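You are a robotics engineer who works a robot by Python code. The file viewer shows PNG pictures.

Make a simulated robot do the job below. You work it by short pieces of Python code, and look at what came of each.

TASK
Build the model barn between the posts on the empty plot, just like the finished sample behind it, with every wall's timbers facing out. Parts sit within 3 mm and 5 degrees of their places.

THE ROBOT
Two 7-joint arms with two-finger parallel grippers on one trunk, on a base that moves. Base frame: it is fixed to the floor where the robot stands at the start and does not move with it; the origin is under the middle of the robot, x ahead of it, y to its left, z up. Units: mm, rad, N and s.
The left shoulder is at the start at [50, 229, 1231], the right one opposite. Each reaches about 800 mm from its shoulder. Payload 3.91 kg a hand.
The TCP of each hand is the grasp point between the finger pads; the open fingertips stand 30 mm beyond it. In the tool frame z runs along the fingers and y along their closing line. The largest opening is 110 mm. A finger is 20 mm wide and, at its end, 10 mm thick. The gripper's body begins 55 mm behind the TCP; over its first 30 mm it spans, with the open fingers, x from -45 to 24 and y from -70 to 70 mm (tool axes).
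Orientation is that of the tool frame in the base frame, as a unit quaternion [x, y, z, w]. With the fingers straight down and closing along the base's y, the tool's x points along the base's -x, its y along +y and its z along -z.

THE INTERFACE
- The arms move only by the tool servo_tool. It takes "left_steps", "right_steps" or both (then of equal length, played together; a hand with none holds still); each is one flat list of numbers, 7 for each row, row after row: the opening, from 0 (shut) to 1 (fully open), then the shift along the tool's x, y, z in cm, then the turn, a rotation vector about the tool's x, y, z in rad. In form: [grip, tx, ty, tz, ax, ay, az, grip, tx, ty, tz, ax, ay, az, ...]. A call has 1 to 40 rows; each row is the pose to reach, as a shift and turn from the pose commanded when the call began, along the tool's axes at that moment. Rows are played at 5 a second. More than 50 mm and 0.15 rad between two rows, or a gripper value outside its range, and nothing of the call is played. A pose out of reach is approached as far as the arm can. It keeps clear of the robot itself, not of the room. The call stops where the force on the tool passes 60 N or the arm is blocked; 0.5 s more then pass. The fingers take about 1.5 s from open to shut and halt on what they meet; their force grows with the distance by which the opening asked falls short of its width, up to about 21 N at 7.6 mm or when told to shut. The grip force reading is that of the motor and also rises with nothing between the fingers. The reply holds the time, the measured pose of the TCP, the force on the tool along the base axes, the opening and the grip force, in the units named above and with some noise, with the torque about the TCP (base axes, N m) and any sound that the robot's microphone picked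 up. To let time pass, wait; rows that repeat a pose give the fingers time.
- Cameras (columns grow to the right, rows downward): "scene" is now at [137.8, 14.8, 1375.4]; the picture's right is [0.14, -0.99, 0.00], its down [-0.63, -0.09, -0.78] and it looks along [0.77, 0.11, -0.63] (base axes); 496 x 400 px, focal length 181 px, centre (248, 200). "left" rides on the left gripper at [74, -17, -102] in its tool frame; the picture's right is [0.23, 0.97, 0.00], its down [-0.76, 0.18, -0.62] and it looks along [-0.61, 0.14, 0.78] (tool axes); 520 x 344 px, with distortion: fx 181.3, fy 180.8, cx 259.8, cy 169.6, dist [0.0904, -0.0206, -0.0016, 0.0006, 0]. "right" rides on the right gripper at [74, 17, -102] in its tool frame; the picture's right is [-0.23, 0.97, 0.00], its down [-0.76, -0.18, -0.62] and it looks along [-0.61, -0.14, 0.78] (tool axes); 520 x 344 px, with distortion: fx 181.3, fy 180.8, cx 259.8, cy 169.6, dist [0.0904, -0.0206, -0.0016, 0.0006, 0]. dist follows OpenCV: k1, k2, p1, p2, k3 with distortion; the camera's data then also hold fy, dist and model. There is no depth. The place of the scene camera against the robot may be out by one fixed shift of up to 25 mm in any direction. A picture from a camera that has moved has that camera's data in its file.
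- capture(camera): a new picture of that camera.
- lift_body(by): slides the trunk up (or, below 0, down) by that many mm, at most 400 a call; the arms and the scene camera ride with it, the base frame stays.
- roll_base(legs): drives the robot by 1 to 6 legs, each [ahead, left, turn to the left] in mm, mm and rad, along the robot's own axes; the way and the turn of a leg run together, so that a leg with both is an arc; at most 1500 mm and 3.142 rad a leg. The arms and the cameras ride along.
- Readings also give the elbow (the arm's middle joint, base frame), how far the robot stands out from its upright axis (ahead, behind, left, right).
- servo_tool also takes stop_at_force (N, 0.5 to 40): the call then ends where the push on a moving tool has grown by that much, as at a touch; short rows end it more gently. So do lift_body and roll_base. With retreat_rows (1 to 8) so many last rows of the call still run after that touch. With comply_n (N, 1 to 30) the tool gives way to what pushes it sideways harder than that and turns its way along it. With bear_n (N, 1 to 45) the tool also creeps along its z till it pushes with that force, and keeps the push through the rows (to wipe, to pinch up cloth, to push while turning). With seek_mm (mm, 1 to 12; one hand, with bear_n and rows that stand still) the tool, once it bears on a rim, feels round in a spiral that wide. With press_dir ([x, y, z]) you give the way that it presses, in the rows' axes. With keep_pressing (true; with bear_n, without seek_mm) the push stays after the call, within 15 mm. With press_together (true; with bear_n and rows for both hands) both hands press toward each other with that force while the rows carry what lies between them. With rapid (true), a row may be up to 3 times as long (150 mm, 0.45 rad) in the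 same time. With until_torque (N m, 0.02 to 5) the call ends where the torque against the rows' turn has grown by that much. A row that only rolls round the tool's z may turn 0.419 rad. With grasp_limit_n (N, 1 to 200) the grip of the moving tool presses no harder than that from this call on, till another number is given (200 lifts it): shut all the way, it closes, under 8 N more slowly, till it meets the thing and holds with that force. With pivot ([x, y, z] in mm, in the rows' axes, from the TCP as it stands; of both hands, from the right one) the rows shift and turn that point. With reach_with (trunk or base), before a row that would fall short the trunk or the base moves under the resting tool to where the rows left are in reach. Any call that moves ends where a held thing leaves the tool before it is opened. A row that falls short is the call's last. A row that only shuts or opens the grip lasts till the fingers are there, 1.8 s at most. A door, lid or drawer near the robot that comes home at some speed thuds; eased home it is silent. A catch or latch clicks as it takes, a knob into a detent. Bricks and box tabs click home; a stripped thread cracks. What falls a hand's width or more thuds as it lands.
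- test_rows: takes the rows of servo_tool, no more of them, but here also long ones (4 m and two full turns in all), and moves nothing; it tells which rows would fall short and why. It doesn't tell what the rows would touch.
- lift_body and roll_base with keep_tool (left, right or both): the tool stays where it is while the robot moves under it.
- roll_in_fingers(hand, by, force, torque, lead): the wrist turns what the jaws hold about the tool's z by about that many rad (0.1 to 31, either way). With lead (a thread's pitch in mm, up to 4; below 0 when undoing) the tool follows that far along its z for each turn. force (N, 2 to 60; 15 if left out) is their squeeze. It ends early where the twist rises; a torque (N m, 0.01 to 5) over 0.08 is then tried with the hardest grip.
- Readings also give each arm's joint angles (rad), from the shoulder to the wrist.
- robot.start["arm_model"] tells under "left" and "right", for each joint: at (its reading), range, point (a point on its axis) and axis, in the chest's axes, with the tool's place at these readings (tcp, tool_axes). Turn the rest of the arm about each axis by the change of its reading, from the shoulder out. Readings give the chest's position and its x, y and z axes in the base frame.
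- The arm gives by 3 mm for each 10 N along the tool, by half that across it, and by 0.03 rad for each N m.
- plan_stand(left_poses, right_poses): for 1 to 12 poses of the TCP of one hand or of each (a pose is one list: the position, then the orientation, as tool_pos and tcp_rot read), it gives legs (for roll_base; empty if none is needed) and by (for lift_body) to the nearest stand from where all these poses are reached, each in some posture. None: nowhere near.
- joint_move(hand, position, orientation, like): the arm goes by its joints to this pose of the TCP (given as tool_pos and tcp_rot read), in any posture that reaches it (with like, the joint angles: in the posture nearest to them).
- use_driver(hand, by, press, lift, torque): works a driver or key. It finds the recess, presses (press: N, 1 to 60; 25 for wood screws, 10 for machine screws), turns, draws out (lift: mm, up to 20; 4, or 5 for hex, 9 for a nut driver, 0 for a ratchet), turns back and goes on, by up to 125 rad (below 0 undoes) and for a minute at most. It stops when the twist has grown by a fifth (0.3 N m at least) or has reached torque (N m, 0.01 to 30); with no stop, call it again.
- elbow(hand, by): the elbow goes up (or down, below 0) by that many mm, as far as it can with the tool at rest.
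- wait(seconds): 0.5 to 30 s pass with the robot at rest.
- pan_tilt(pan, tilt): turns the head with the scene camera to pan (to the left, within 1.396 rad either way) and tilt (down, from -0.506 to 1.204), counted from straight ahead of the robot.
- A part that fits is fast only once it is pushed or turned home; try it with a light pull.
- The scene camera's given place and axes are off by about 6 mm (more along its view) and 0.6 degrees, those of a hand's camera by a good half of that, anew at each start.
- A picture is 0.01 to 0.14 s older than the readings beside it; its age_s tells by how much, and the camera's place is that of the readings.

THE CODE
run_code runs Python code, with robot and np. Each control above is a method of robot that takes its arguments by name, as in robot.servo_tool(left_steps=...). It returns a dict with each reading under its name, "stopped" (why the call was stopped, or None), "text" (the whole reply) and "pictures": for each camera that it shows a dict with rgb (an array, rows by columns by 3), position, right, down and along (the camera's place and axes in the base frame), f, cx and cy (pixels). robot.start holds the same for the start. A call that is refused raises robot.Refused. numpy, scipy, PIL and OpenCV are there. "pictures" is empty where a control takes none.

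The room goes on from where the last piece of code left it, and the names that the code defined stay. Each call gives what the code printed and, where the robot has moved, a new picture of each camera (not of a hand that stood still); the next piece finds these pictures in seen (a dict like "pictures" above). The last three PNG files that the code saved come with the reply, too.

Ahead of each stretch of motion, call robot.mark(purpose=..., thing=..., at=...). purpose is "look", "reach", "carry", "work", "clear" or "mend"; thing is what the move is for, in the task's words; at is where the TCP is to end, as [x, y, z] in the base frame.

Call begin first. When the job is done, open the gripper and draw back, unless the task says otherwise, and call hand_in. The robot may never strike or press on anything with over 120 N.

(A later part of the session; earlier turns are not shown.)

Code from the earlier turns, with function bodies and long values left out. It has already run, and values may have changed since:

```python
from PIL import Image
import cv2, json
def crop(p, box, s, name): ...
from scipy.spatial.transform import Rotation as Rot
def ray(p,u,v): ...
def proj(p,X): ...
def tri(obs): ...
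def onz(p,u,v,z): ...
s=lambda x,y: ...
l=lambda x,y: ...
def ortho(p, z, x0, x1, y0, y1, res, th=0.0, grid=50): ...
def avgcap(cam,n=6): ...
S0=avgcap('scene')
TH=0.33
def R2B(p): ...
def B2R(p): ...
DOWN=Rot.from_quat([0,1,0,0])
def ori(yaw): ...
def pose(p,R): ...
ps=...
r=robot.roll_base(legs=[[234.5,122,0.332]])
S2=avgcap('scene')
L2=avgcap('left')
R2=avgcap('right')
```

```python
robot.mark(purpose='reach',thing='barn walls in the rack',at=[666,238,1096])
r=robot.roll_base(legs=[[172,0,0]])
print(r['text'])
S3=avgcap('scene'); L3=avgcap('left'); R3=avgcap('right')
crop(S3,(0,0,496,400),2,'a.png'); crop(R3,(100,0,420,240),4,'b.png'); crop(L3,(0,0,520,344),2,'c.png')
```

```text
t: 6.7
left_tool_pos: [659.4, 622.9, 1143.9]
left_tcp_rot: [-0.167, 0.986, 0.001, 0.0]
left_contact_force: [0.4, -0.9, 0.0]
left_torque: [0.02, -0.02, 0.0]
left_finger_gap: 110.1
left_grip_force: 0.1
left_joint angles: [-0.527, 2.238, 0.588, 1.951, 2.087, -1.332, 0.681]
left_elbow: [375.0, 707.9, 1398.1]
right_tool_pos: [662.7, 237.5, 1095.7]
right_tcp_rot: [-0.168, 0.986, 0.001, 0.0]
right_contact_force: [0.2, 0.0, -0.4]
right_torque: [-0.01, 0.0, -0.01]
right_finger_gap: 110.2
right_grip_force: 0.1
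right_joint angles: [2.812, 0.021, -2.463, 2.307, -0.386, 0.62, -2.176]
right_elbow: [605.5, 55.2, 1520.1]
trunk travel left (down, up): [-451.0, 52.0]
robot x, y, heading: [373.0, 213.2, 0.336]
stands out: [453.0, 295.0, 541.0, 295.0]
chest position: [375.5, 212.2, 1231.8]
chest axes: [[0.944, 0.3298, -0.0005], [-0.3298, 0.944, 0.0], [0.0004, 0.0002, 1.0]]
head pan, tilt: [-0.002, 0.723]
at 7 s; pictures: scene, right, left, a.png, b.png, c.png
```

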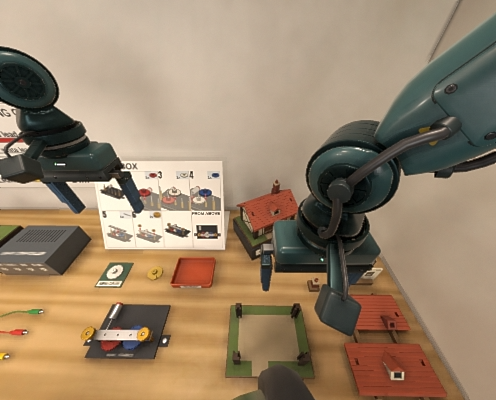

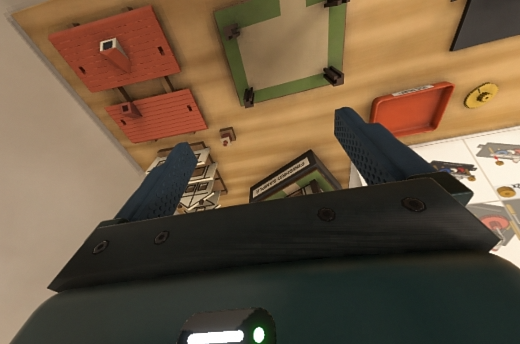

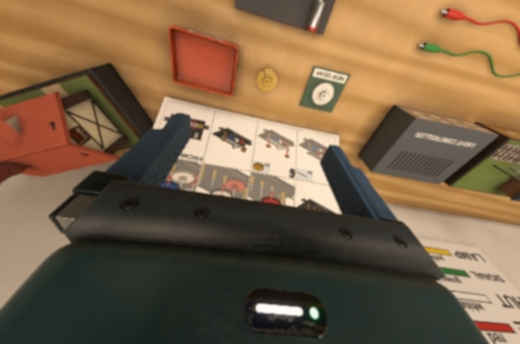

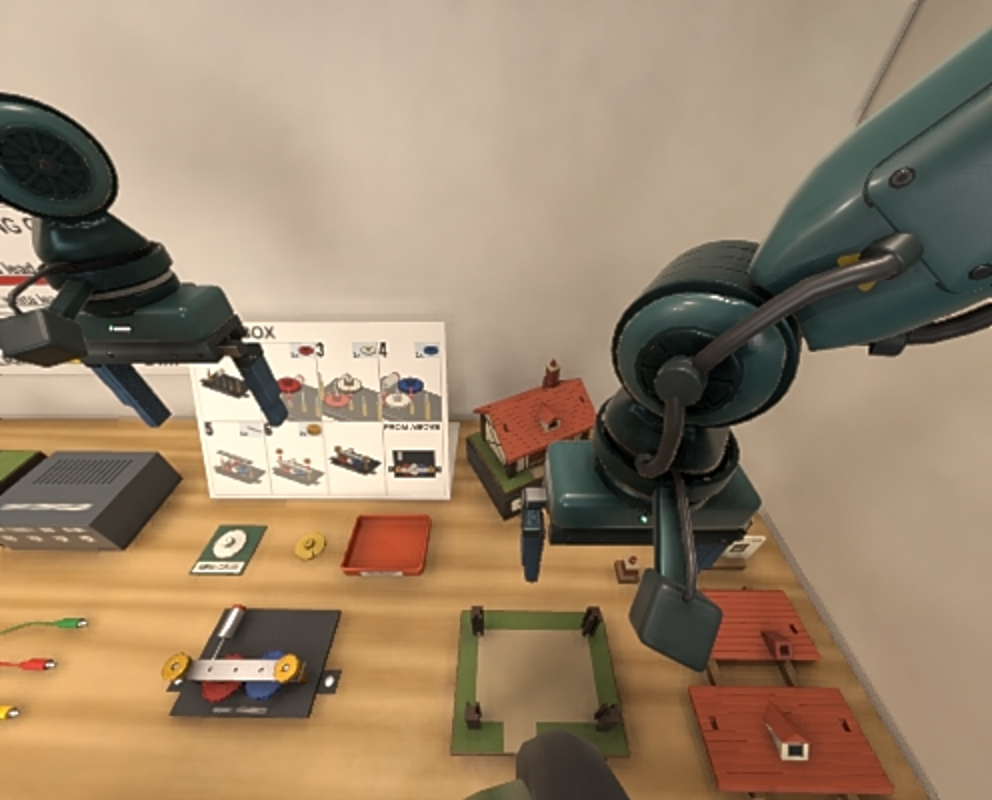

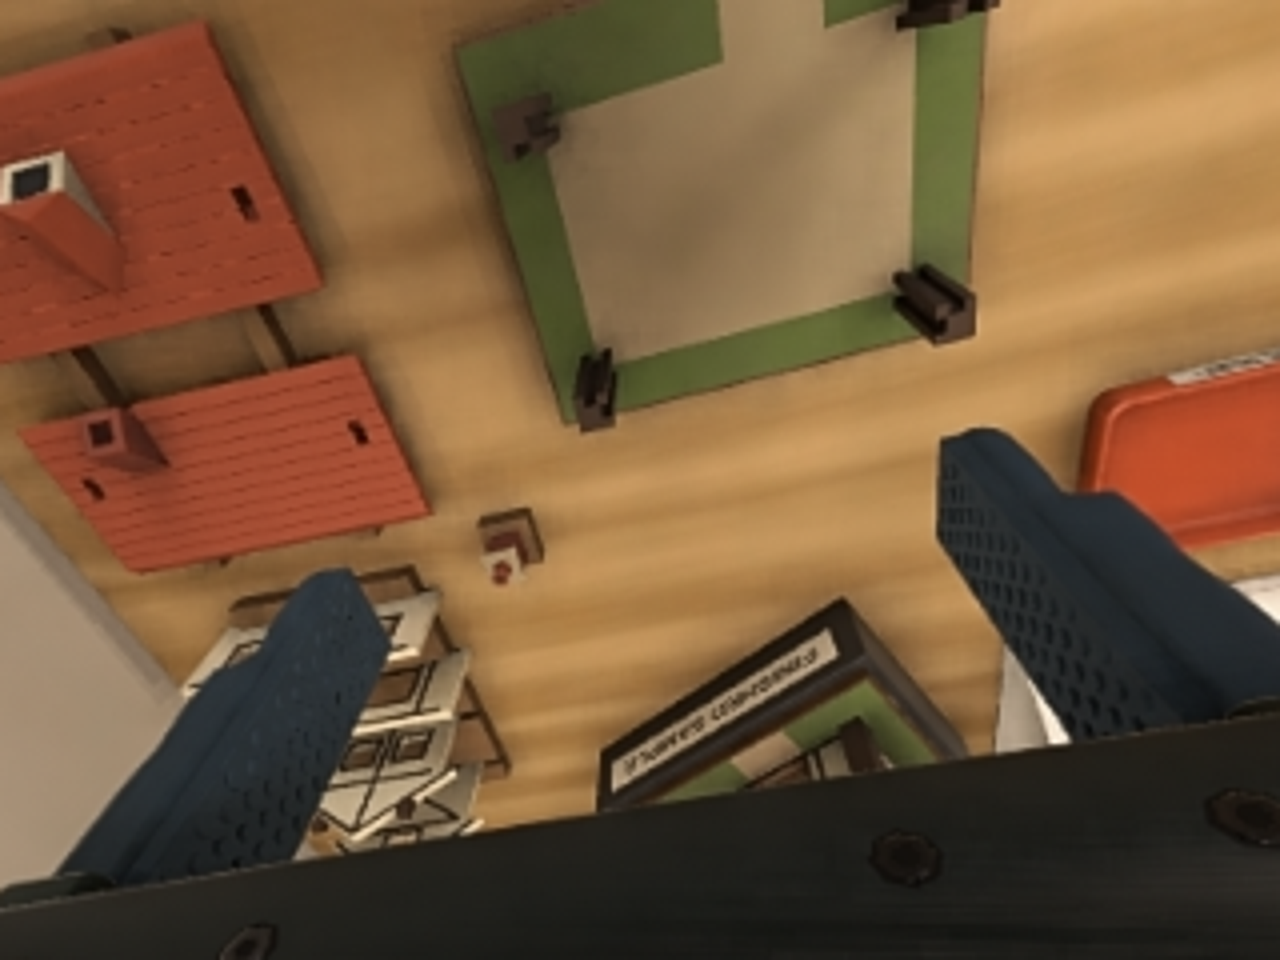

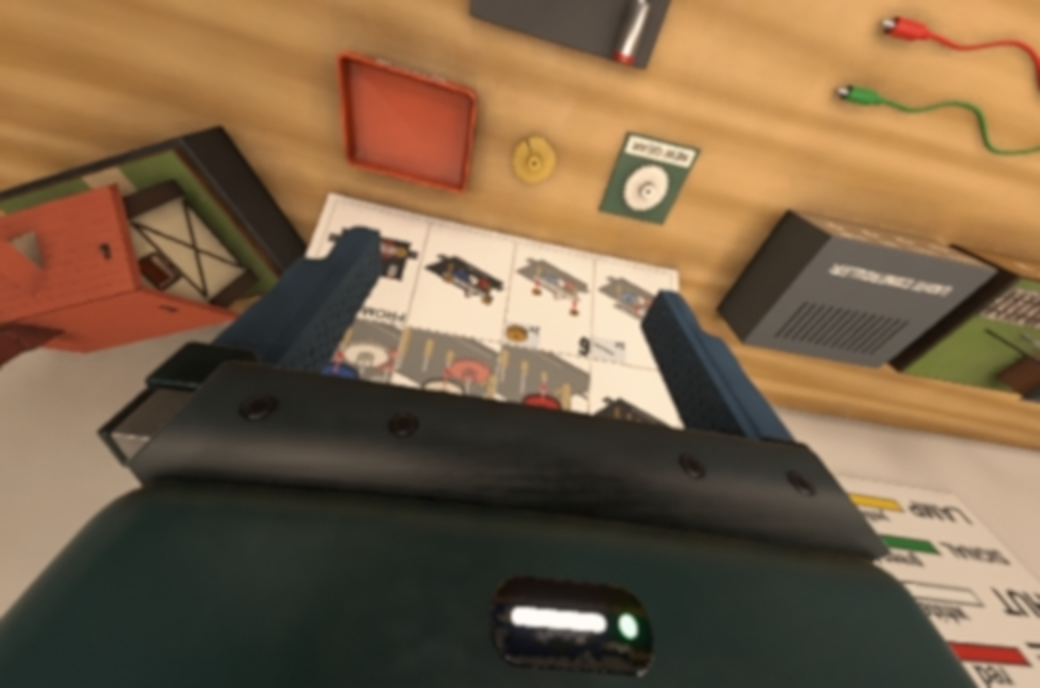

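```python
from scipy.spatial.transform import Slerp
from scipy.optimize import least_squares
last=r
def state():
    global last
    last=robot.capture(camera='scene'); return last
print(state().keys())
def zoom(p,box,s,name,grid=10,pts=None,gain=1.0,gamma=1.0):
    x0,y0,x1,y1=box
    a=np.clip(255*(p['rgb'].astype(float)*gain/255).clip(0,1)**gamma,0,255).astype(np.uint8)
    M=np.array([[1/s,0,x0],[0,1/s,y0]],float)   # zoomed (X,Y) -> pixel (x0+X/s, y0+Y/s)
    im=cv2.warpAffine(a,M,(int((x1-x0)*s),int((y1-y0)*s)),flags=cv2.INTER_CUBIC|cv2.WARP_INVERSE_MAP)
    if pts is not None:
        for u,v in pts: cv2.circle(im,(int(round((u-x0)*s)),int(round((v-y0)*s))),2,(0,255,255),-1)
    if name: Image.fromarray(im).save(name)
    return im
a=lambda x,y:(R2,120+x/5-.5,90+y/5-.5)
b=lambda x,y:(R3,100+x/4-.5,y/4-.5)
for n,o in [('plot NR',[a(634,155),b(456,47)]),('plot FR',[a(705,402),b(563,422)]),('floor FR?',[a(865,162),b(722,62)]),('path L',[a(957,143),b(825,28)]),('postFR top outer',[a(736,455),b(581,432)]),('postFL top outer',[a(1096,396),b(975,335)]),('roof1 NL',[a(425,150),b(205,22)]),('roof1 FL',[a(497,317),b(322,287)]),('roof2 NL',[a(520,366),b(357,356)]),('roof2 FL',[a(570,473),b(430,513)]),('chim top',[a(642,543),b(502,573)]),('rack NL',[a(545,508),b(413,567)])]:
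    X,e=tri(o); print(n,B2R(X).round(1),e)
zoom(R3,(135,130,240,225),10,'a.png')
zoom(L3,(0,50,160,190),7,'b.png')
zoom(S0,(235,160,285,205),20,'c.png')
```

```text
dict_keys(['stopped', 'text', 'taken', 'pictures'])
plot NR [608.5 -36.6 830.6] [0.0, 0.0]
plot FR [745.5 -37.3 831. ] [0.2, 0.2]
floor FR? [633.7  58.2 830.6] [0.4, 0.4]
path L [633.6  95.7 832.4] [0.3, 0.3]
postFR top outer [732.3 -20.3 890.5] [0.5, 0.5]
postFL top outer [731.4 135.2 892.7] [0.5, 0.5]
roof1 NL [ 585.4 -119.2  836.9] [0.4, 0.4]
roof1 FL [ 667.  -119.4  840.2] [0.6, 0.6]
roof2 NL [ 694.5 -117.4  842.7] [0.2, 0.2]
roof2 FL [ 775.6 -120.1  833.5] [0.5, 0.5]
chim top [799.4 -83.2 871. ] [0.2, 0.2]
rack NL [ 810.3 -148.4  820.7] [0.7, 0.7]
at 7 s; pictures: a.png, b.png, c.png
```

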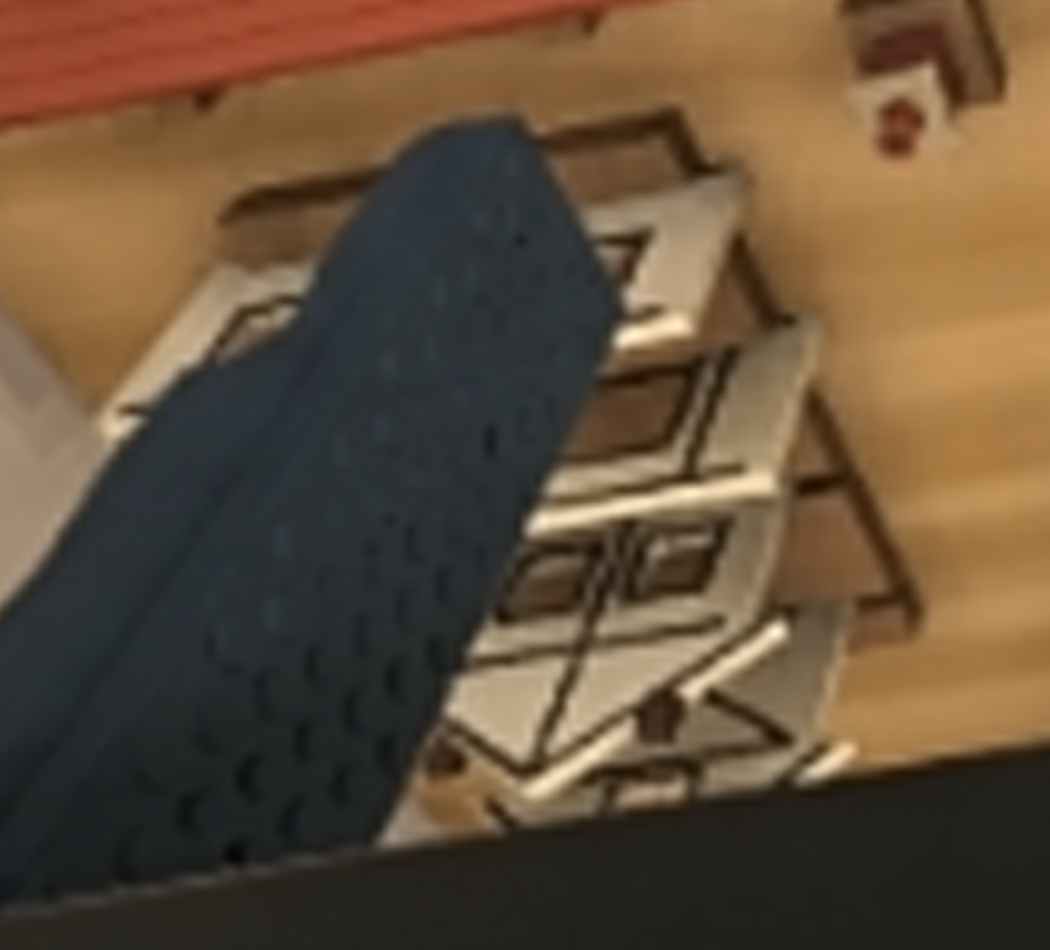

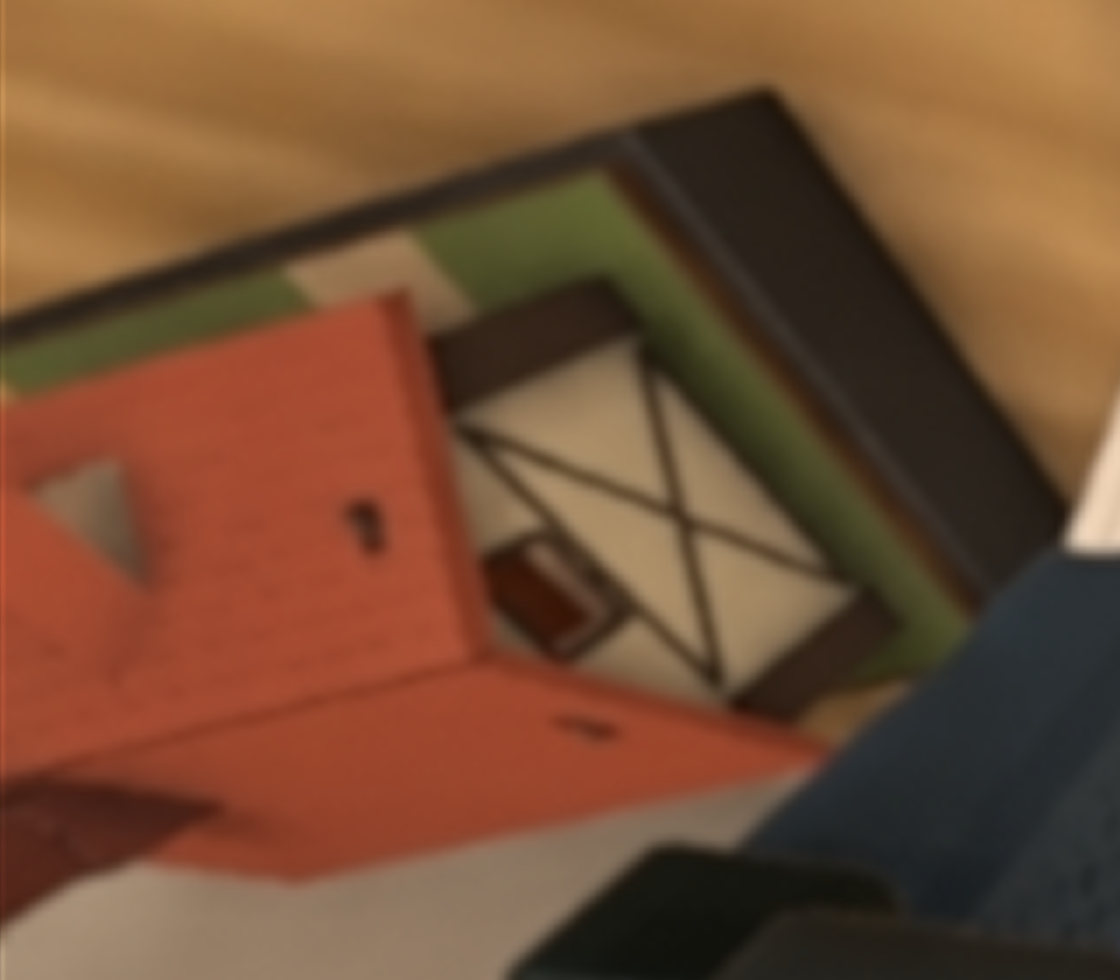

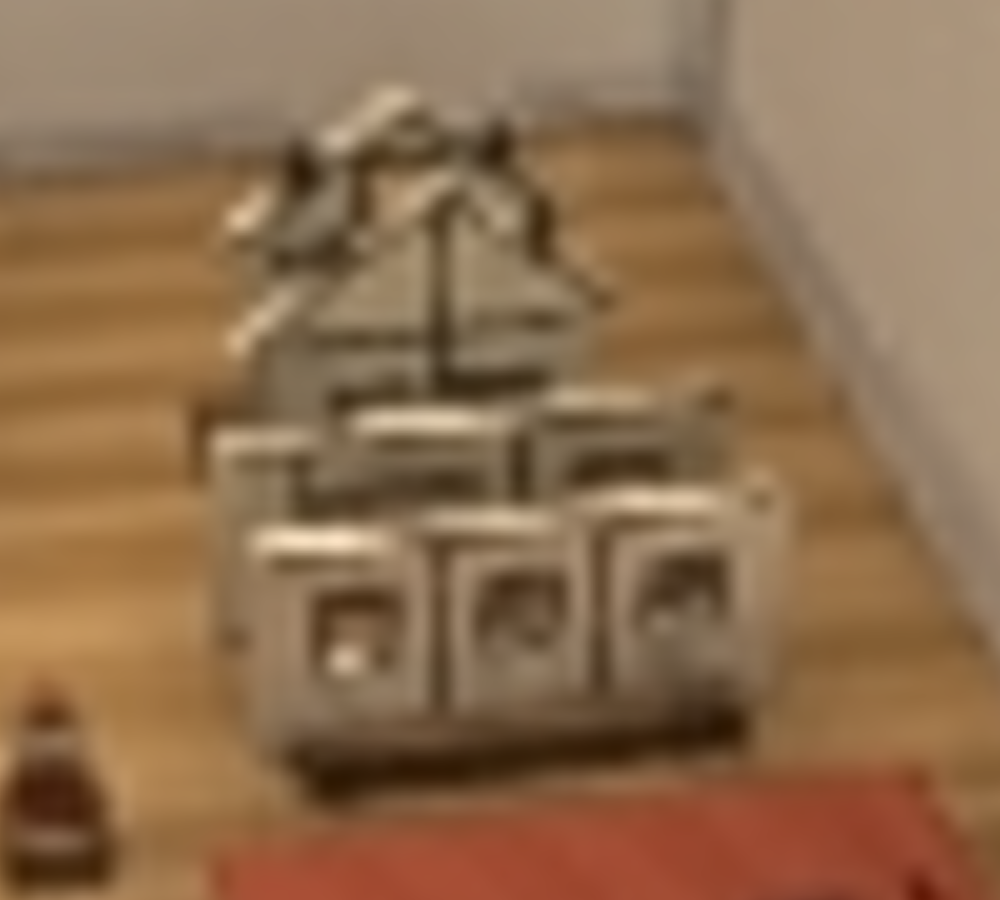

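```python
h=lambda p,x,y:(p,x/2-.5,y/2-.5)
for n,o in [('scene plot NL',[h(S2,463,587),h(S3,451,753)]),('scene plot NR',[h(S2,595,587),h(S3,629,753)]),('scene roof1 NR',[h(S2,787,604),h(S3,893,791)]),
            ('scene chim top sample',[h(S2,542,310),h(S3,553,361)]),('scene gear',[h(S2,344,462),h(S3,310,547)]),('left gear',[h(L2,505,294),h(L3,535,161)]),('left card',[h(L2,592,314),h(L3,648,191)]),
            ('right gear',[(R2,447,165),(R3,483,96)])]:
    X,e=tri(o); print(n,B2R(X).round(1),e)
print(B2R(S3['position']),B2R(R3['position']),B2R(L3['position']))
Image.fromarray(ortho(R3,831,520,1000,-380,220,0.55,0.33,50)).save('a.png')
```

```text
scene plot NL [601.1 128.8 832.1] [1.0, 1.0]
scene plot NR [602.3 -61.2 829.6] [0.3, 0.3]
scene roof1 NR [ 575.4 -312.3  843.1] [0.3, 0.3]
scene chim top sample [1030.1   -6.3 1041.4] [0.8, 0.8]
scene gear [830.8 372.5 827.5] [0.6, 0.6]
left gear [840.8 395.8 820.5] [0.7, 0.7]
left card [839.7 520.4 829.8] [2.1, 2.1]
right gear [844.9 412.6 818.5] [1.5, 1.5]
[ 559.83559971   80.32323012 1371.1       ] [ 630.01616502   27.53328551 1198.        ] [ 751.62568016  359.11810999 1246.1       ]
at 7 s; pictures: a.png
```

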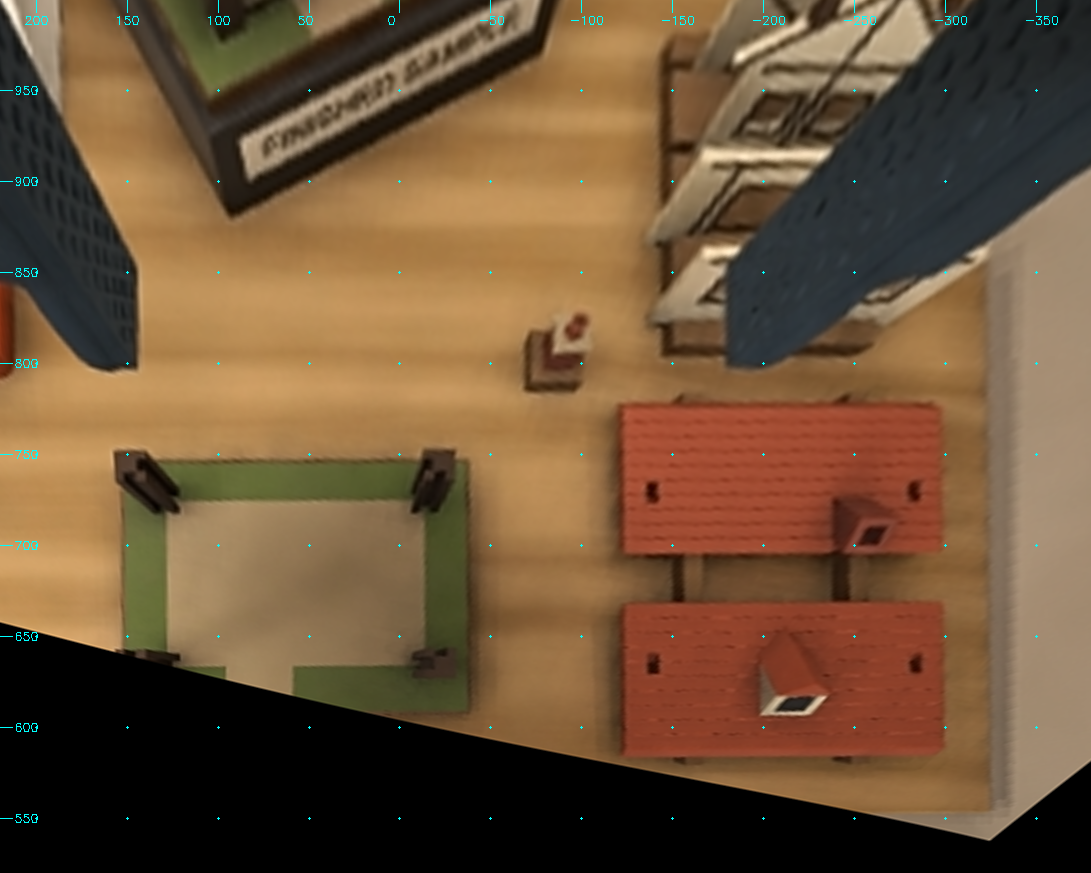

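```python
RD=r   # latest readings
RZ=Rot.from_euler('z',TH)
def cur(hand='right'):
    return B2R(RD[hand+'_tool_pos']), Rot.from_quat(RD[hand+'_tcp_rot'])
GRIP={'right':1.0,'left':1.0}
def yawof(R):
    e=(RZ.inv()*R*DOWN.inv()).as_euler('zyx'); return np.degrees(e).round(2)
def O(deg): return ori(np.radians(deg))
def mkrows(wps,hand='right',vmax=32,wmax=0.135,nmin=2,blend=25,hold=0,start=None,ease=True):
    # wps: (room position, Rotation, grip 0..1); corners are rounded, speed eases in and out
    p0,R0=start if start is not None else cur(hand)
    Ps=[p0]+[np.array(w[0],float) for w in wps]; Rs=[R0]+[w[1] for w in wps]; Gs=[GRIP[hand]]+[w[2] for w in wps]
    cost=[max(np.linalg.norm(Ps[i+1]-Ps[i])/vmax,(Rs[i].inv()*Rs[i+1]).magnitude()/wmax,1e-3) for i in range(len(wps))]
    T=np.concatenate([[0],np.cumsum(cost)]); tot=T[-1]
    sl=Slerp(T,Rot.concatenate(Rs)); Ps=np.array(Ps)
    def pos(t):
        w=min(blend/vmax,t,tot-t)
        ts=np.linspace(t-w,t+w,9)
        return np.array([np.interp(ts,T,Ps[:,k]).mean() for k in range(3)])
    ne=min(3,max(1,int(tot))) if ease else 0
    n=max(nmin,int(np.ceil(tot+ne)))
    w=np.array([min(1,(i+1)/(ne+1),(n-i)/(ne+1)) for i in range(n)]); ts=np.cumsum(w)/w.sum()*tot
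    rows=[]
    for t in ts:
        t=min(t,tot)
        d=R0.inv().apply(R2B(pos(t))-R2B(p0))/10
        rv=(R0.inv()*sl([t])[0]).as_rotvec()
        rows.append([float(np.interp(t,T,Gs))]+[float(x) for x in d]+[float(x) for x in rv])
    rows+= [rows[-1]]*hold
    return rows
def flat(rows): return [x for r_ in rows for x in r_]
def report(hand='right'):
    p,R=cur(hand)
    print(hand,'t',RD['t'],'stop',RD['stopped'],'pos',p.round(1),'ypr',yawof(R),'F',B2R(RD[hand+'_contact_force']).round(1),'T',B2R(RD[hand+'_torque']).round(2),'gap',RD[hand+'_finger_gap'],'gf',RD[hand+'_grip_force'])
    print('   q',RD[hand+'_joint angles'],'elbow',B2R(RD[hand+'_elbow']).round(0),'chest',B2R(RD['chest position']).round(1))
    std=('t:','left_','right_','trunk','robot x','stands','chest','head')
    for ln in RD['text'].split('\n'):
        if not ln.startswith(std): print('   >',ln)
def go(wps,hand='right',test=False,**kw):
    global RD
    mk={k:kw.pop(k) for k in ['vmax','wmax','nmin','blend','hold','start','ease'] if k in kw}
    rows=mkrows(wps,hand,**mk)
    if test:
        print(len(rows),'rows:',robot.test_rows(**{hand+'_steps':flat(rows)})['text']); return
    RD=robot.servo_tool(**{hand+'_steps':flat(rows)},**kw); GRIP[hand]=wps[-1][2]; report(hand); return RD
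def mark(purpose,thing,p): robot.mark(purpose=purpose,thing=thing,at=[float(round(x)) for x in R2B(p)])
report()
go([([750,-110,1020],O(-50),0.6),([822,-207,965],O(-90),0.27),([822,-207,890],O(-90),0.27)],test=True)
go([([750,-110,1020],O(-50),0.6),([960,-207,1060],O(-90),0.27),([960,-207,920],O(-90),0.27)],test=True)
```

```text
right t 6.7 stop None pos [ 703.9    9.9 1095.7] ypr [ 0.43 -0.02  0.11] F [ 0.2 -0.1 -0.4] T [-0.01  0.   -0.01] gap 110.2 gf 0.1
   q [2.812, 0.021, -2.463, 2.307, -0.386, 0.62, -2.176] elbow [ 591. -144. 1520.] chest [ 424.    79.1 1231.8]
18 rows: every row is in reach
22 rows: every row is in reach
at 7 s; pictures: scene
```

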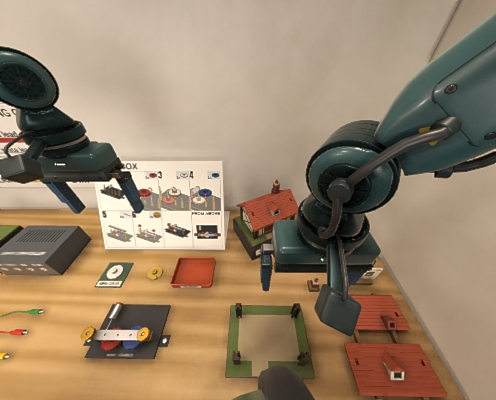

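```python
mark('reach','three-window wall',[755,-120,1010])
go([([755,-120,1010],O(-50),0.6)])
R4=avgcap('right'); S4=avgcap('scene')
zoom(R4,(90,0,430,230),3.5,'a.png')
```

```text
right t 8.7 stop stopped in row 8 (right hand): the arm was blocked (forearm on something outside); the commanded pose is now the measured one pos [ 740.2  -78.8 1035. ] ypr [-34.65   0.21  -0.15] F [ 0.1 -0.   0.4] T [-0.01 -0.02  0.  ] gap 70.8 gf 0.0
   q [2.454, 0.482, -2.569, 2.342, -1.192, 0.768, -1.234] elbow [ 669. -284. 1437.] chest [ 424.    81.3 1229.5]
   > right joints allow a turn about the tool's z of: [4.189, -1.92]
   > the right forearm leant on something, up to 25 N
   > stops so far: 1
   > stopped in row 8 (right hand): the arm was blocked (forearm on something outside); the commanded pose is now the measured one
at 9 s; pictures: scene, right, a.png
```

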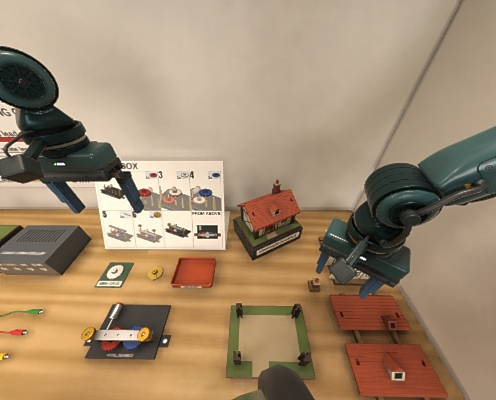

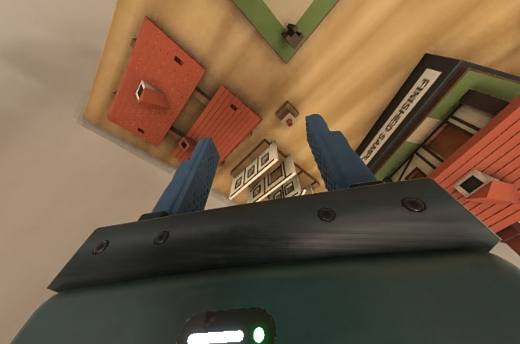

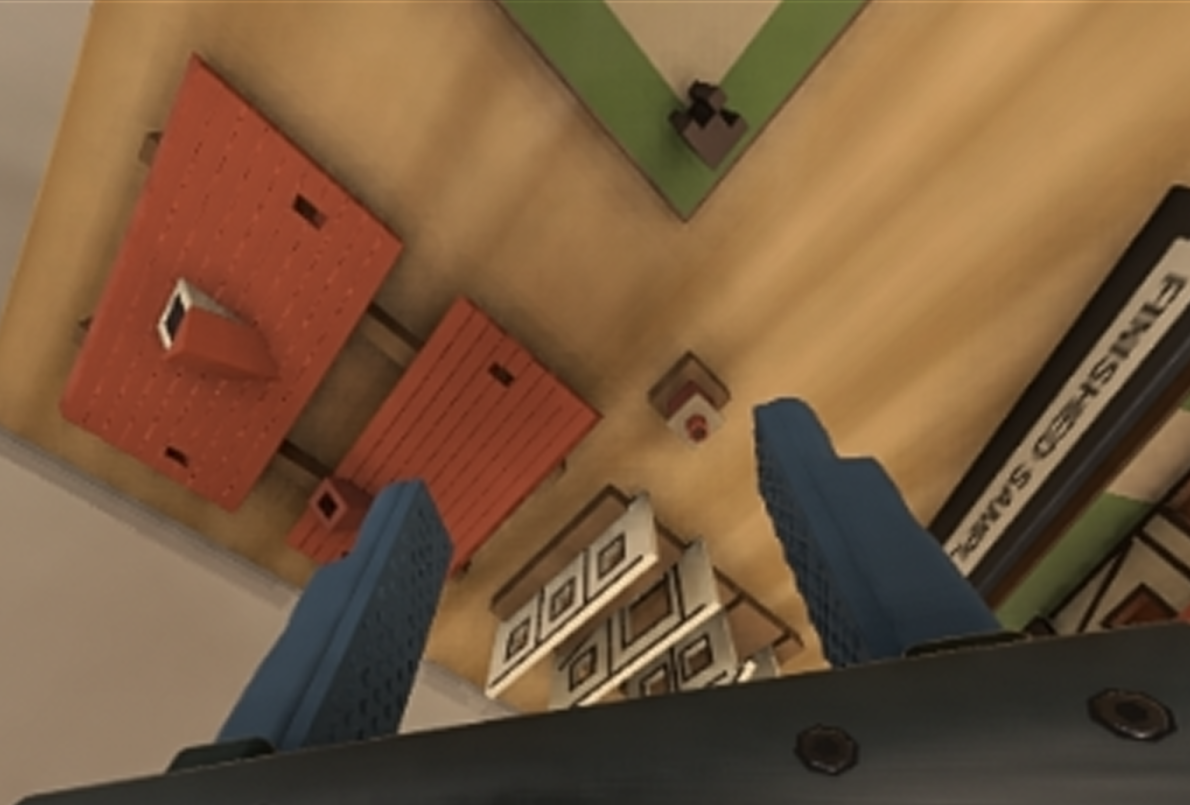

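```python
AM=robot.start['arm_model']
def fk(hand,q):
    m=AM[hand]; R=Rot.identity(); t=np.zeros(3); pts=[]
    for i in range(7):
        p=np.array(m['point'][i]); ax=np.array(m['axis'][i]); ax=ax/np.linalg.norm(ax)
        pts.append(R.apply(p)+t)
        Ri=Rot.from_rotvec(ax*(q[i]-m['at'][i])); t=R.apply(p-Ri.apply(p))+t; R=R*Ri
    return R.apply(m['tcp'])+t, R*Rot.from_matrix(np.array(m['tool_axes']).T), np.array(pts)
print(fk('right',RD['right_joint angles'])[0]+[424,81.3,1229.5], fk('right',RD['right_joint angles'])[2][3]+[424,81.3,1229.5])
rng=np.random.default_rng(0)
def iks(hand,p,R,chest,n=14):
    lo,hi=np.array(AM[hand]['range']).T; out=[]
    Rl=RZ.inv()*R; pl=np.array(p)-np.array(chest)
    def f(q):
        a,b,_=fk(hand,q); return np.r_[(a-pl)/300,(Rl.inv()*b).as_rotvec()]
    for k in range(n):
        q0=np.clip(np.array(RD[hand+'_joint angles'])+rng.normal(0,0.9,7),lo+.01,hi-.01)
        s_=least_squares(f,q0,bounds=(lo,hi),max_nfev=40)
        if np.abs(s_.fun).max()<2e-3: out.append((s_.x,fk(hand,s_.x)[2][3]+chest))
    return sorted(out,key=lambda o:o[1][2])
ch=np.array([418,290,1265.])
for nm,p,R in [('rack1',[822,-207,890],O(-90)),('rack4',[960,-207,930],O(-90)),('near hover',[634,57,965],O(-90)),('back',[725,57,890],O(90)),('rightg',[679,-14,1000],O(0)),('leftg',[679,128,1000],O(180)),('roof1',[620,-207,860],O(0))]:
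    sol=iks('right',p,R,ch,10); print(nm,len(sol))
    for q,e in sol[:1]+sol[len(sol)//2:len(sol)//2+1]+sol[-1:]: print('   ',q.round(2),e.round(0))
```

```text
[ 739.81451055  -81.78972912 1033.87199287] [ 664.50393318 -281.80861002 1434.99684578]
rack1 5
    [ 1.78  1.2  -2.5   1.46 -1.37  0.85 -1.41] [ 593. -223. 1275.]
    [ 1.81  1.17 -2.56  1.46 -1.34  0.83 -1.42] [ 598. -221. 1280.]
    [ 1.81  1.17 -2.57  1.46 -1.34  0.83 -1.42] [ 598. -221. 1280.]
rack4 1
    [ 1.65  0.73 -2.56  0.79 -0.77  1.01 -1.78] [ 707. -138. 1267.]
    [ 1.65  0.73 -2.56  0.79 -0.77  1.01 -1.78] [ 707. -138. 1267.]
    [ 1.65  0.73 -2.56  0.79 -0.77  1.01 -1.78] [ 707. -138. 1267.]
near hover 0
back 2
    [ 0.58  1.04 -1.15  2.18  0.93 -1.46 -0.49] [ 570. -197. 1125.]
    [ 1.62  0.92 -2.37  2.18 -2.04  0.95  2.98] [ 668. -176. 1261.]
    [ 1.62  0.92 -2.37  2.18 -2.04  0.95  2.98] [ 668. -176. 1261.]
rightg 4
    [ 1.81  1.52 -2.16  2.48 -1.84  1.35 -2.15] [ 503. -248. 1262.]
    [ 2.05  1.5  -2.41  2.48 -1.84  1.33 -2.14] [ 507. -247. 1268.]
    [ 2.19  1.49 -2.56  2.48 -1.84  1.31 -2.14] [ 508. -247. 1273.]
leftg 3
    [ 1.42  0.9  -1.77  2.49 -1.88  1.46  1.61] [ 673. -170. 1231.]
    [ 1.91  0.73 -2.28  2.49  1.35 -1.09 -1.42] [ 699. -135. 1334.]
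    [ 2.14  0.54 -2.51  2.49  1.39 -0.82 -1.35] [ 706.  -88. 1397.]
roof1 5
    [ 1.86  1.95 -2.52  1.95 -1.97  1.   -2.97] [ 373. -231. 1219.]
    [ 0.79  1.75 -1.72  1.95 -1.86  0.67 -2.81] [ 441. -248. 1288.]
    [ 0.37  1.75 -1.36  1.95 -1.84  0.6  -2.78] [ 459. -247. 1300.]
at 9 s; pictures: none, as the robot has not moved
```

```python
mark('mend','stand clear of the side wall',[732,126,1035])
RD=robot.roll_base(legs=[[-6,205,0]]); report()
R5a=avgcap('right')
mark('reach','gable walls in the rack',[732,126,1075])
RD=robot.lift_body(by=40); report()
RD=robot.pan_tilt(pan=-0.6,tilt=0.72); report()
GRIP['right']=70.8/110
R5=avgcap('right'); S5=avgcap('scene')
zoom(R5a,(100,0,400,210),4,'a.png'); zoom(S5,(130,130,370,370),5,'b.png')
```

```text
right t 11.3 stop None pos [ 733.3  125.4 1035.4] ypr [-34.65   0.21  -0.15] F [-0.8  0.5 -0.5] T [ 0.02 -0.01 -0.01] gap 70.8 gf 0.0
   q [2.454, 0.478, -2.566, 2.339, -1.185, 0.77, -1.236] elbow [ 657.  -74. 1437.] chest [ 415.1  284.  1230.9]
   > the right forearm leant on something, up to 11 N
   > stops so far: 1
right t 12.4 stop None pos [ 733.1  125.3 1075.6] ypr [-34.65   0.21  -0.15] F [ 0.2 -0.1  1. ] T [-0.04 -0.02 -0.02] gap 70.8 gf 0.2
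   q [2.452, 0.48, -2.564, 2.339, -1.187, 0.771, -1.236] elbow [ 661.  -75. 1476.] chest [ 415.7  284.8 1270.8]
   > stops so far: 1
right t 13.8 stop None pos [ 733.2  125.3 1076. ] ypr [-34.65   0.21  -0.15] F [0.4 0.5 0. ] T [0.01 0.02 0.01] gap 70.8 gf 0.0
   q [2.452, 0.48, -2.562, 2.339, -1.185, 0.773, -1.236] elbow [ 661.  -75. 1476.] chest [ 415.6  284.8 1270.8]
   > stops so far: 1
at 14 s; pictures: scene, right, left, a.png, b.png
```

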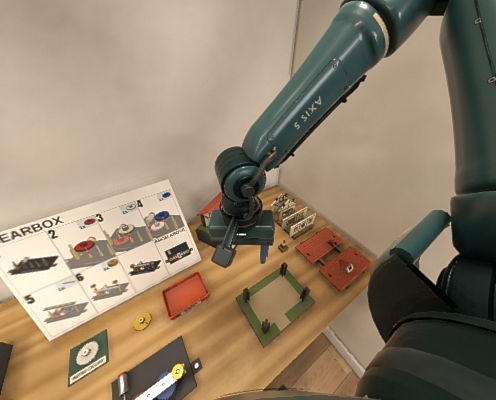

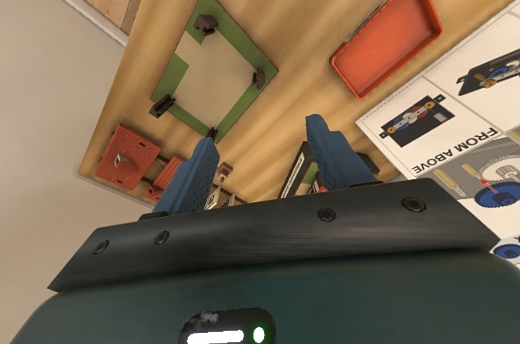

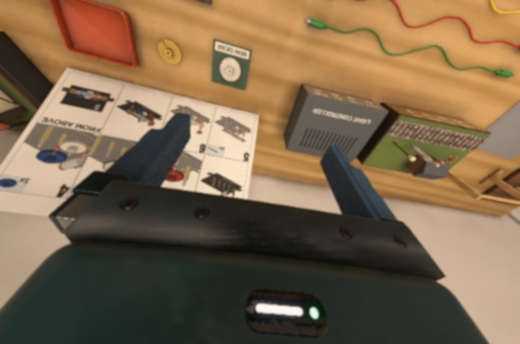

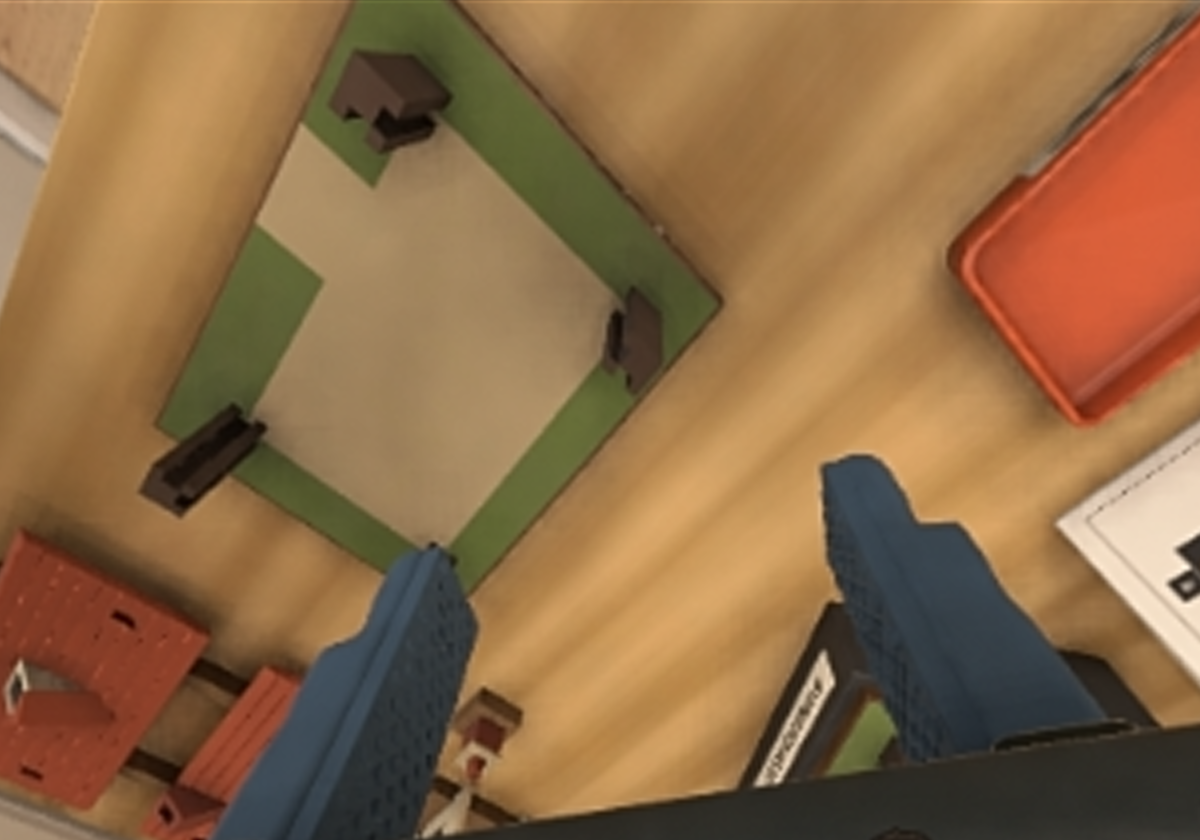

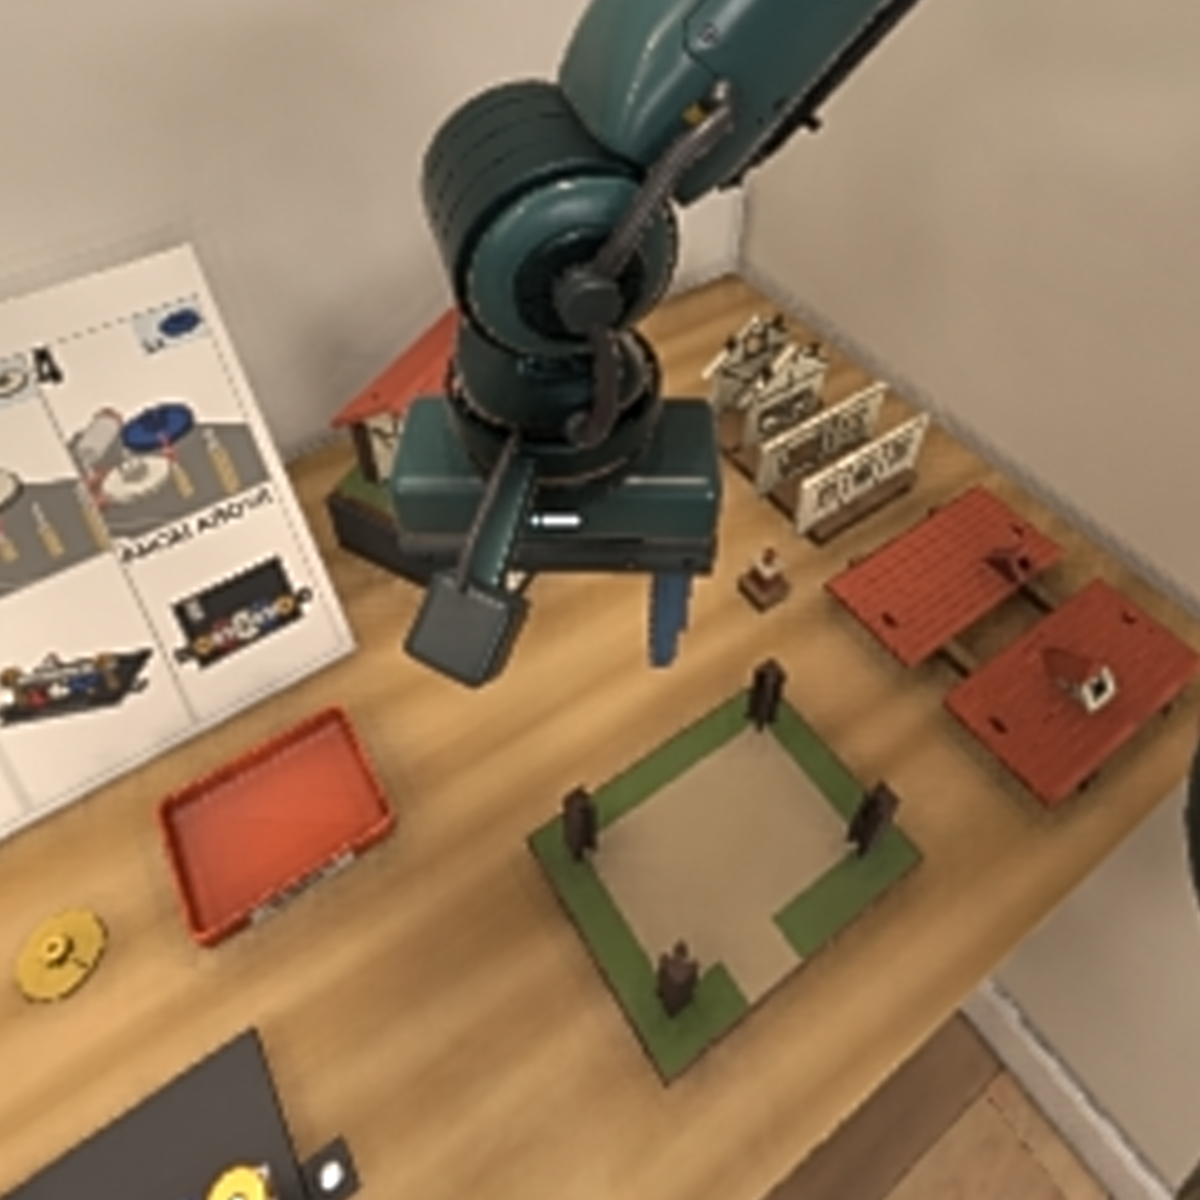

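```python
a=lambda x,y:(R3,135+x/10,130+y/10)
b=lambda x,y:(R4,90+x/3.5,y/3.5)
for n,o in [('w1 top L',[a(688,328),b(657,556)]),('w2 top L',[a(772,484),b(722,606)]),('w1 top R',[a(105,430),b(490,695)]),('rack NL',[a(676,112),b(611,487)]),('rack FL',[a(915,610),b(800,645)])]:
    X,e=tri(o); print(n,B2R(X).round(1),e)
def onu(p,x,y,u):
    o,d=ray(p,x,y); o=B2R(o); d=B2R(d); return (o+d*(u-o[0])/d[0]).round(1)
def onv(p,x,y,v):
    o,d=ray(p,x,y); o=B2R(o); d=B2R(d); return (o+d*(v-o[1])/d[1]).round(1)
def onZ(p,x,y,z):
    o,d=ray(p,x,y); o=B2R(o); d=B2R(d); return (o+d*(z-o[2])/d[2]).round(1)
for u in (910,914,918): print('apex3',onu(*a(525,797),u),'shoulder',onu(*a(785,628),u),'peg',onu(*a(655,735),u))
go([([850,-120,1050],O(-75),0.35),([914,-207,1000],O(-90),0.27)],test=True)
```

```text
w1 top L [ 820.1 -128.4  901.4] [2.4, 2.4]
w2 top L [ 844.5 -115.8  926.6] [2.5, 2.5]
w1 top R [ 853.1 -309.3  843.7] [0.4, 0.4]
rack NL [ 817.5 -153.5  808.4] [2.2, 2.2]
rack FL [ 928.2 -123.7  881.4] [3.6, 3.6]
apex3 [ 910.  -198.9  934.4] shoulder [ 910.  -147.2  894.4] peg [ 910.  -172.1  922.2]
apex3 [ 914.  -202.2  930.7] shoulder [ 914.  -149.7  890.1] peg [ 914.  -174.9  918.3]
apex3 [ 918.  -205.4  926.9] shoulder [ 918.  -152.2  885.8] peg [ 918.  -177.8  914.3]
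16 rows: every row is in reach
at 14 s; pictures: scene
```

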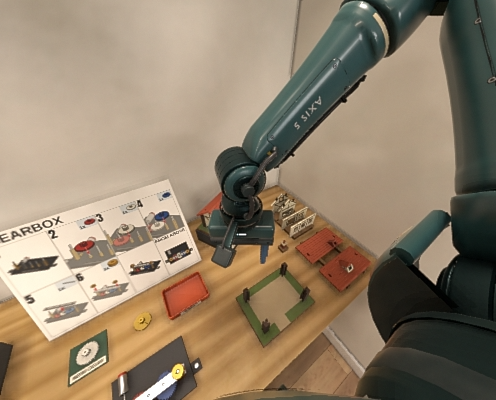

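```python
mark('reach','two-window gable wall',[850,-135,1025])
go([([850,-135,1025],O(-80),0.45)])
R6=avgcap('right')
zoom(R6,(170,50,400,215),5.5,'a.png')
```

```text
right t 16.7 stop None pos [ 849.3 -135.9 1024.1] ypr [-79.99  -0.1    0.24] F [-0.3 -0.2  0.5] T [ 0.01 -0.   -0.02] gap 50.1 gf 0.0
   q [1.901, 1.267, -2.155, 1.712, -1.51, 1.288, -1.33] elbow [ 579. -236. 1296.] chest [ 415.5  284.7 1271.3]
   > right joints allow a turn about the tool's z of: [4.363, -1.571]
   > stops so far: 1
at 17 s; pictures: scene, right, a.png
```

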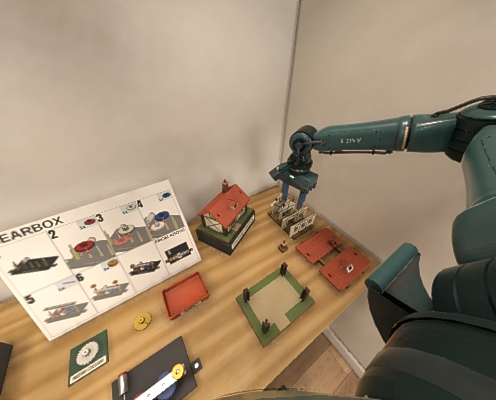

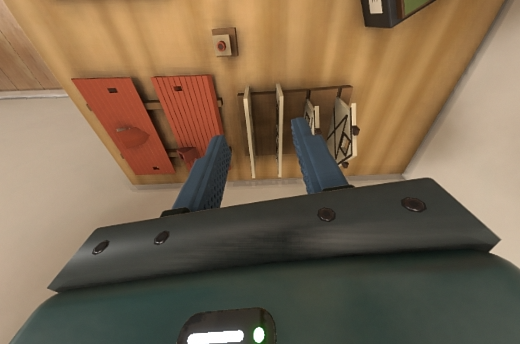

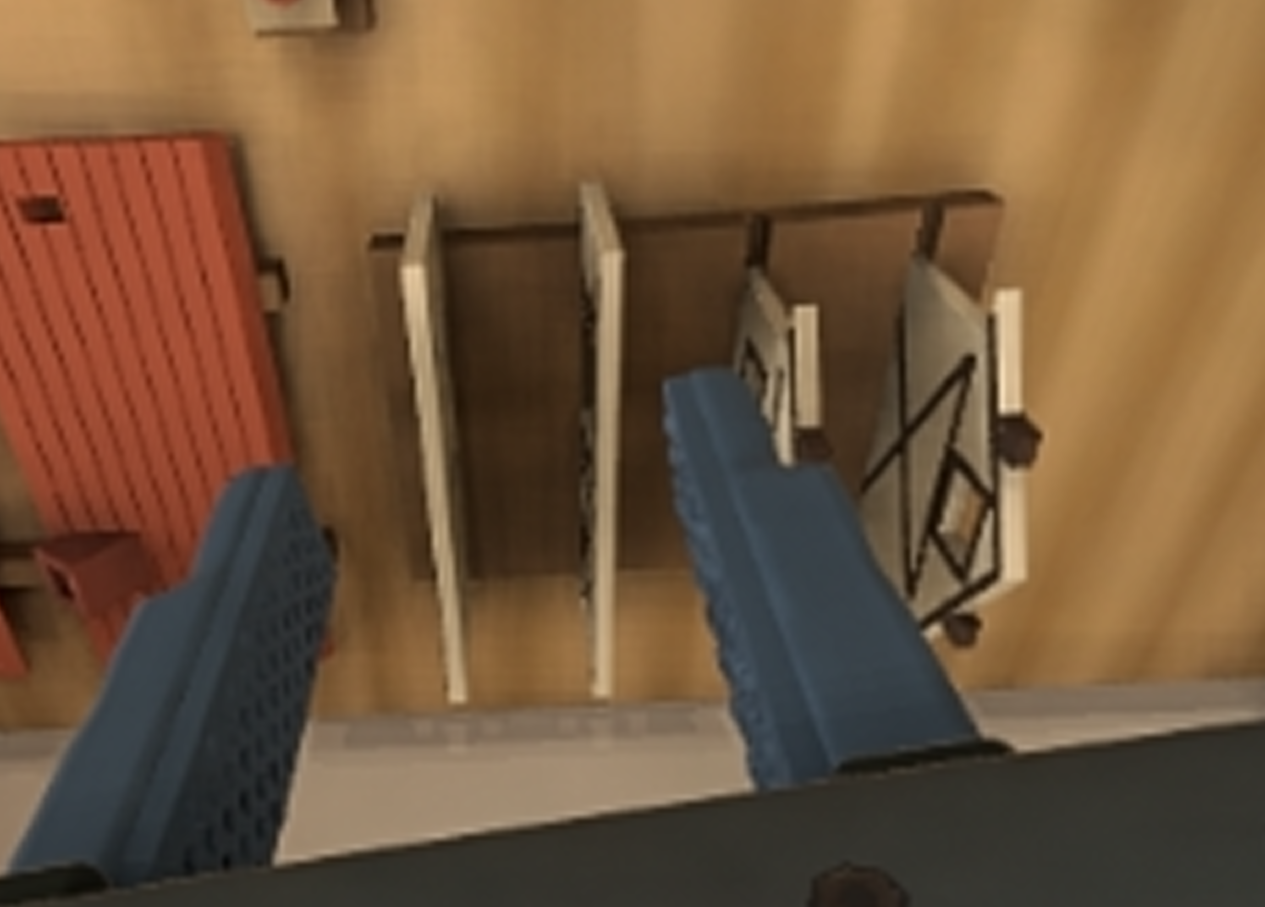

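```python
c=lambda x,y:(R6,170+x/5.5,50+y/5.5)
for n,o in [('w1 top L',[a(688,328),b(657,556),c(414,266)]),('w2 top L',[a(772,484),b(722,606),c(612,252)]),('w1 top R',[a(105,430),b(490,695),c(458,700)]),('g3 shoulder',[a(785,628),c(806,307)]),('g4 shoulder',[a(852,748),c(1008,290)]),('g3 peg',[a(655,728),c(815,445)]),('rack NL',[a(676,112),b(611,487),c(372,237)]),('roof2 FL',[(R3,100+430/4-.5,513/4-.5),b(600,415),c(222,135)])]:
    X,e=tri(o); print(n,B2R(X).round(1),e)
for z in (925,930,935): print('g4 apex',onZ(*c(1015,581),z))
```

```text
w1 top L [ 831.  -135.7  883.5] [3.8, 1.3, 2.7]
w2 top L [ 877.2 -135.2  883.9] [4.2, 1.9, 2.8]
w1 top R [ 831.3 -273.4  879.9] [2.0, 1.3, 1.5]
g3 shoulder [ 925.8 -153.6  877.6] [3.2, 3.2]
g4 shoulder [ 973.3 -153.6  876.9] [3.4, 3.4]
g3 peg [ 925.1 -178.6  904.5] [4.5, 4.5]
rack NL [ 813.7 -147.8  817.7] [3.6, 1.5, 3.2]
roof2 FL [ 778.6 -118.2  829. ] [4.2, 0.7, 3.6]
g4 apex [ 971.4 -202.3  925. ]
g4 apex [ 968.5 -198.7  930. ]
g4 apex [ 965.5 -195.2  935. ]
at 17 s; pictures: none, as the robot has not moved
```

```python
mark('reach','two-window gable wall',[922,-204,972])
go([([922,-204,972],O(-90),0.27)])
R7=avgcap('right')
zoom(R7,(110,10,400,215),4.4,'a.png')
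```

```text
right t 18.6 stop None pos [ 923.1 -203.3  971.2] ypr [-9.01e+01  3.00e-02 -1.60e-01] F [0.  0.1 0.7] T [-0.01  0.01 -0.02] gap 30.2 gf 0.0
   q [1.655, 1.028, -2.114, 1.141, -1.325, 1.168, -1.508] elbow [ 645. -202. 1276.] chest [ 415.6  284.8 1271.3]
   > right joints allow a turn about the tool's z of: [4.538, -1.396]
   > stops so far: 1
at 19 s; pictures: scene, right, a.png
```

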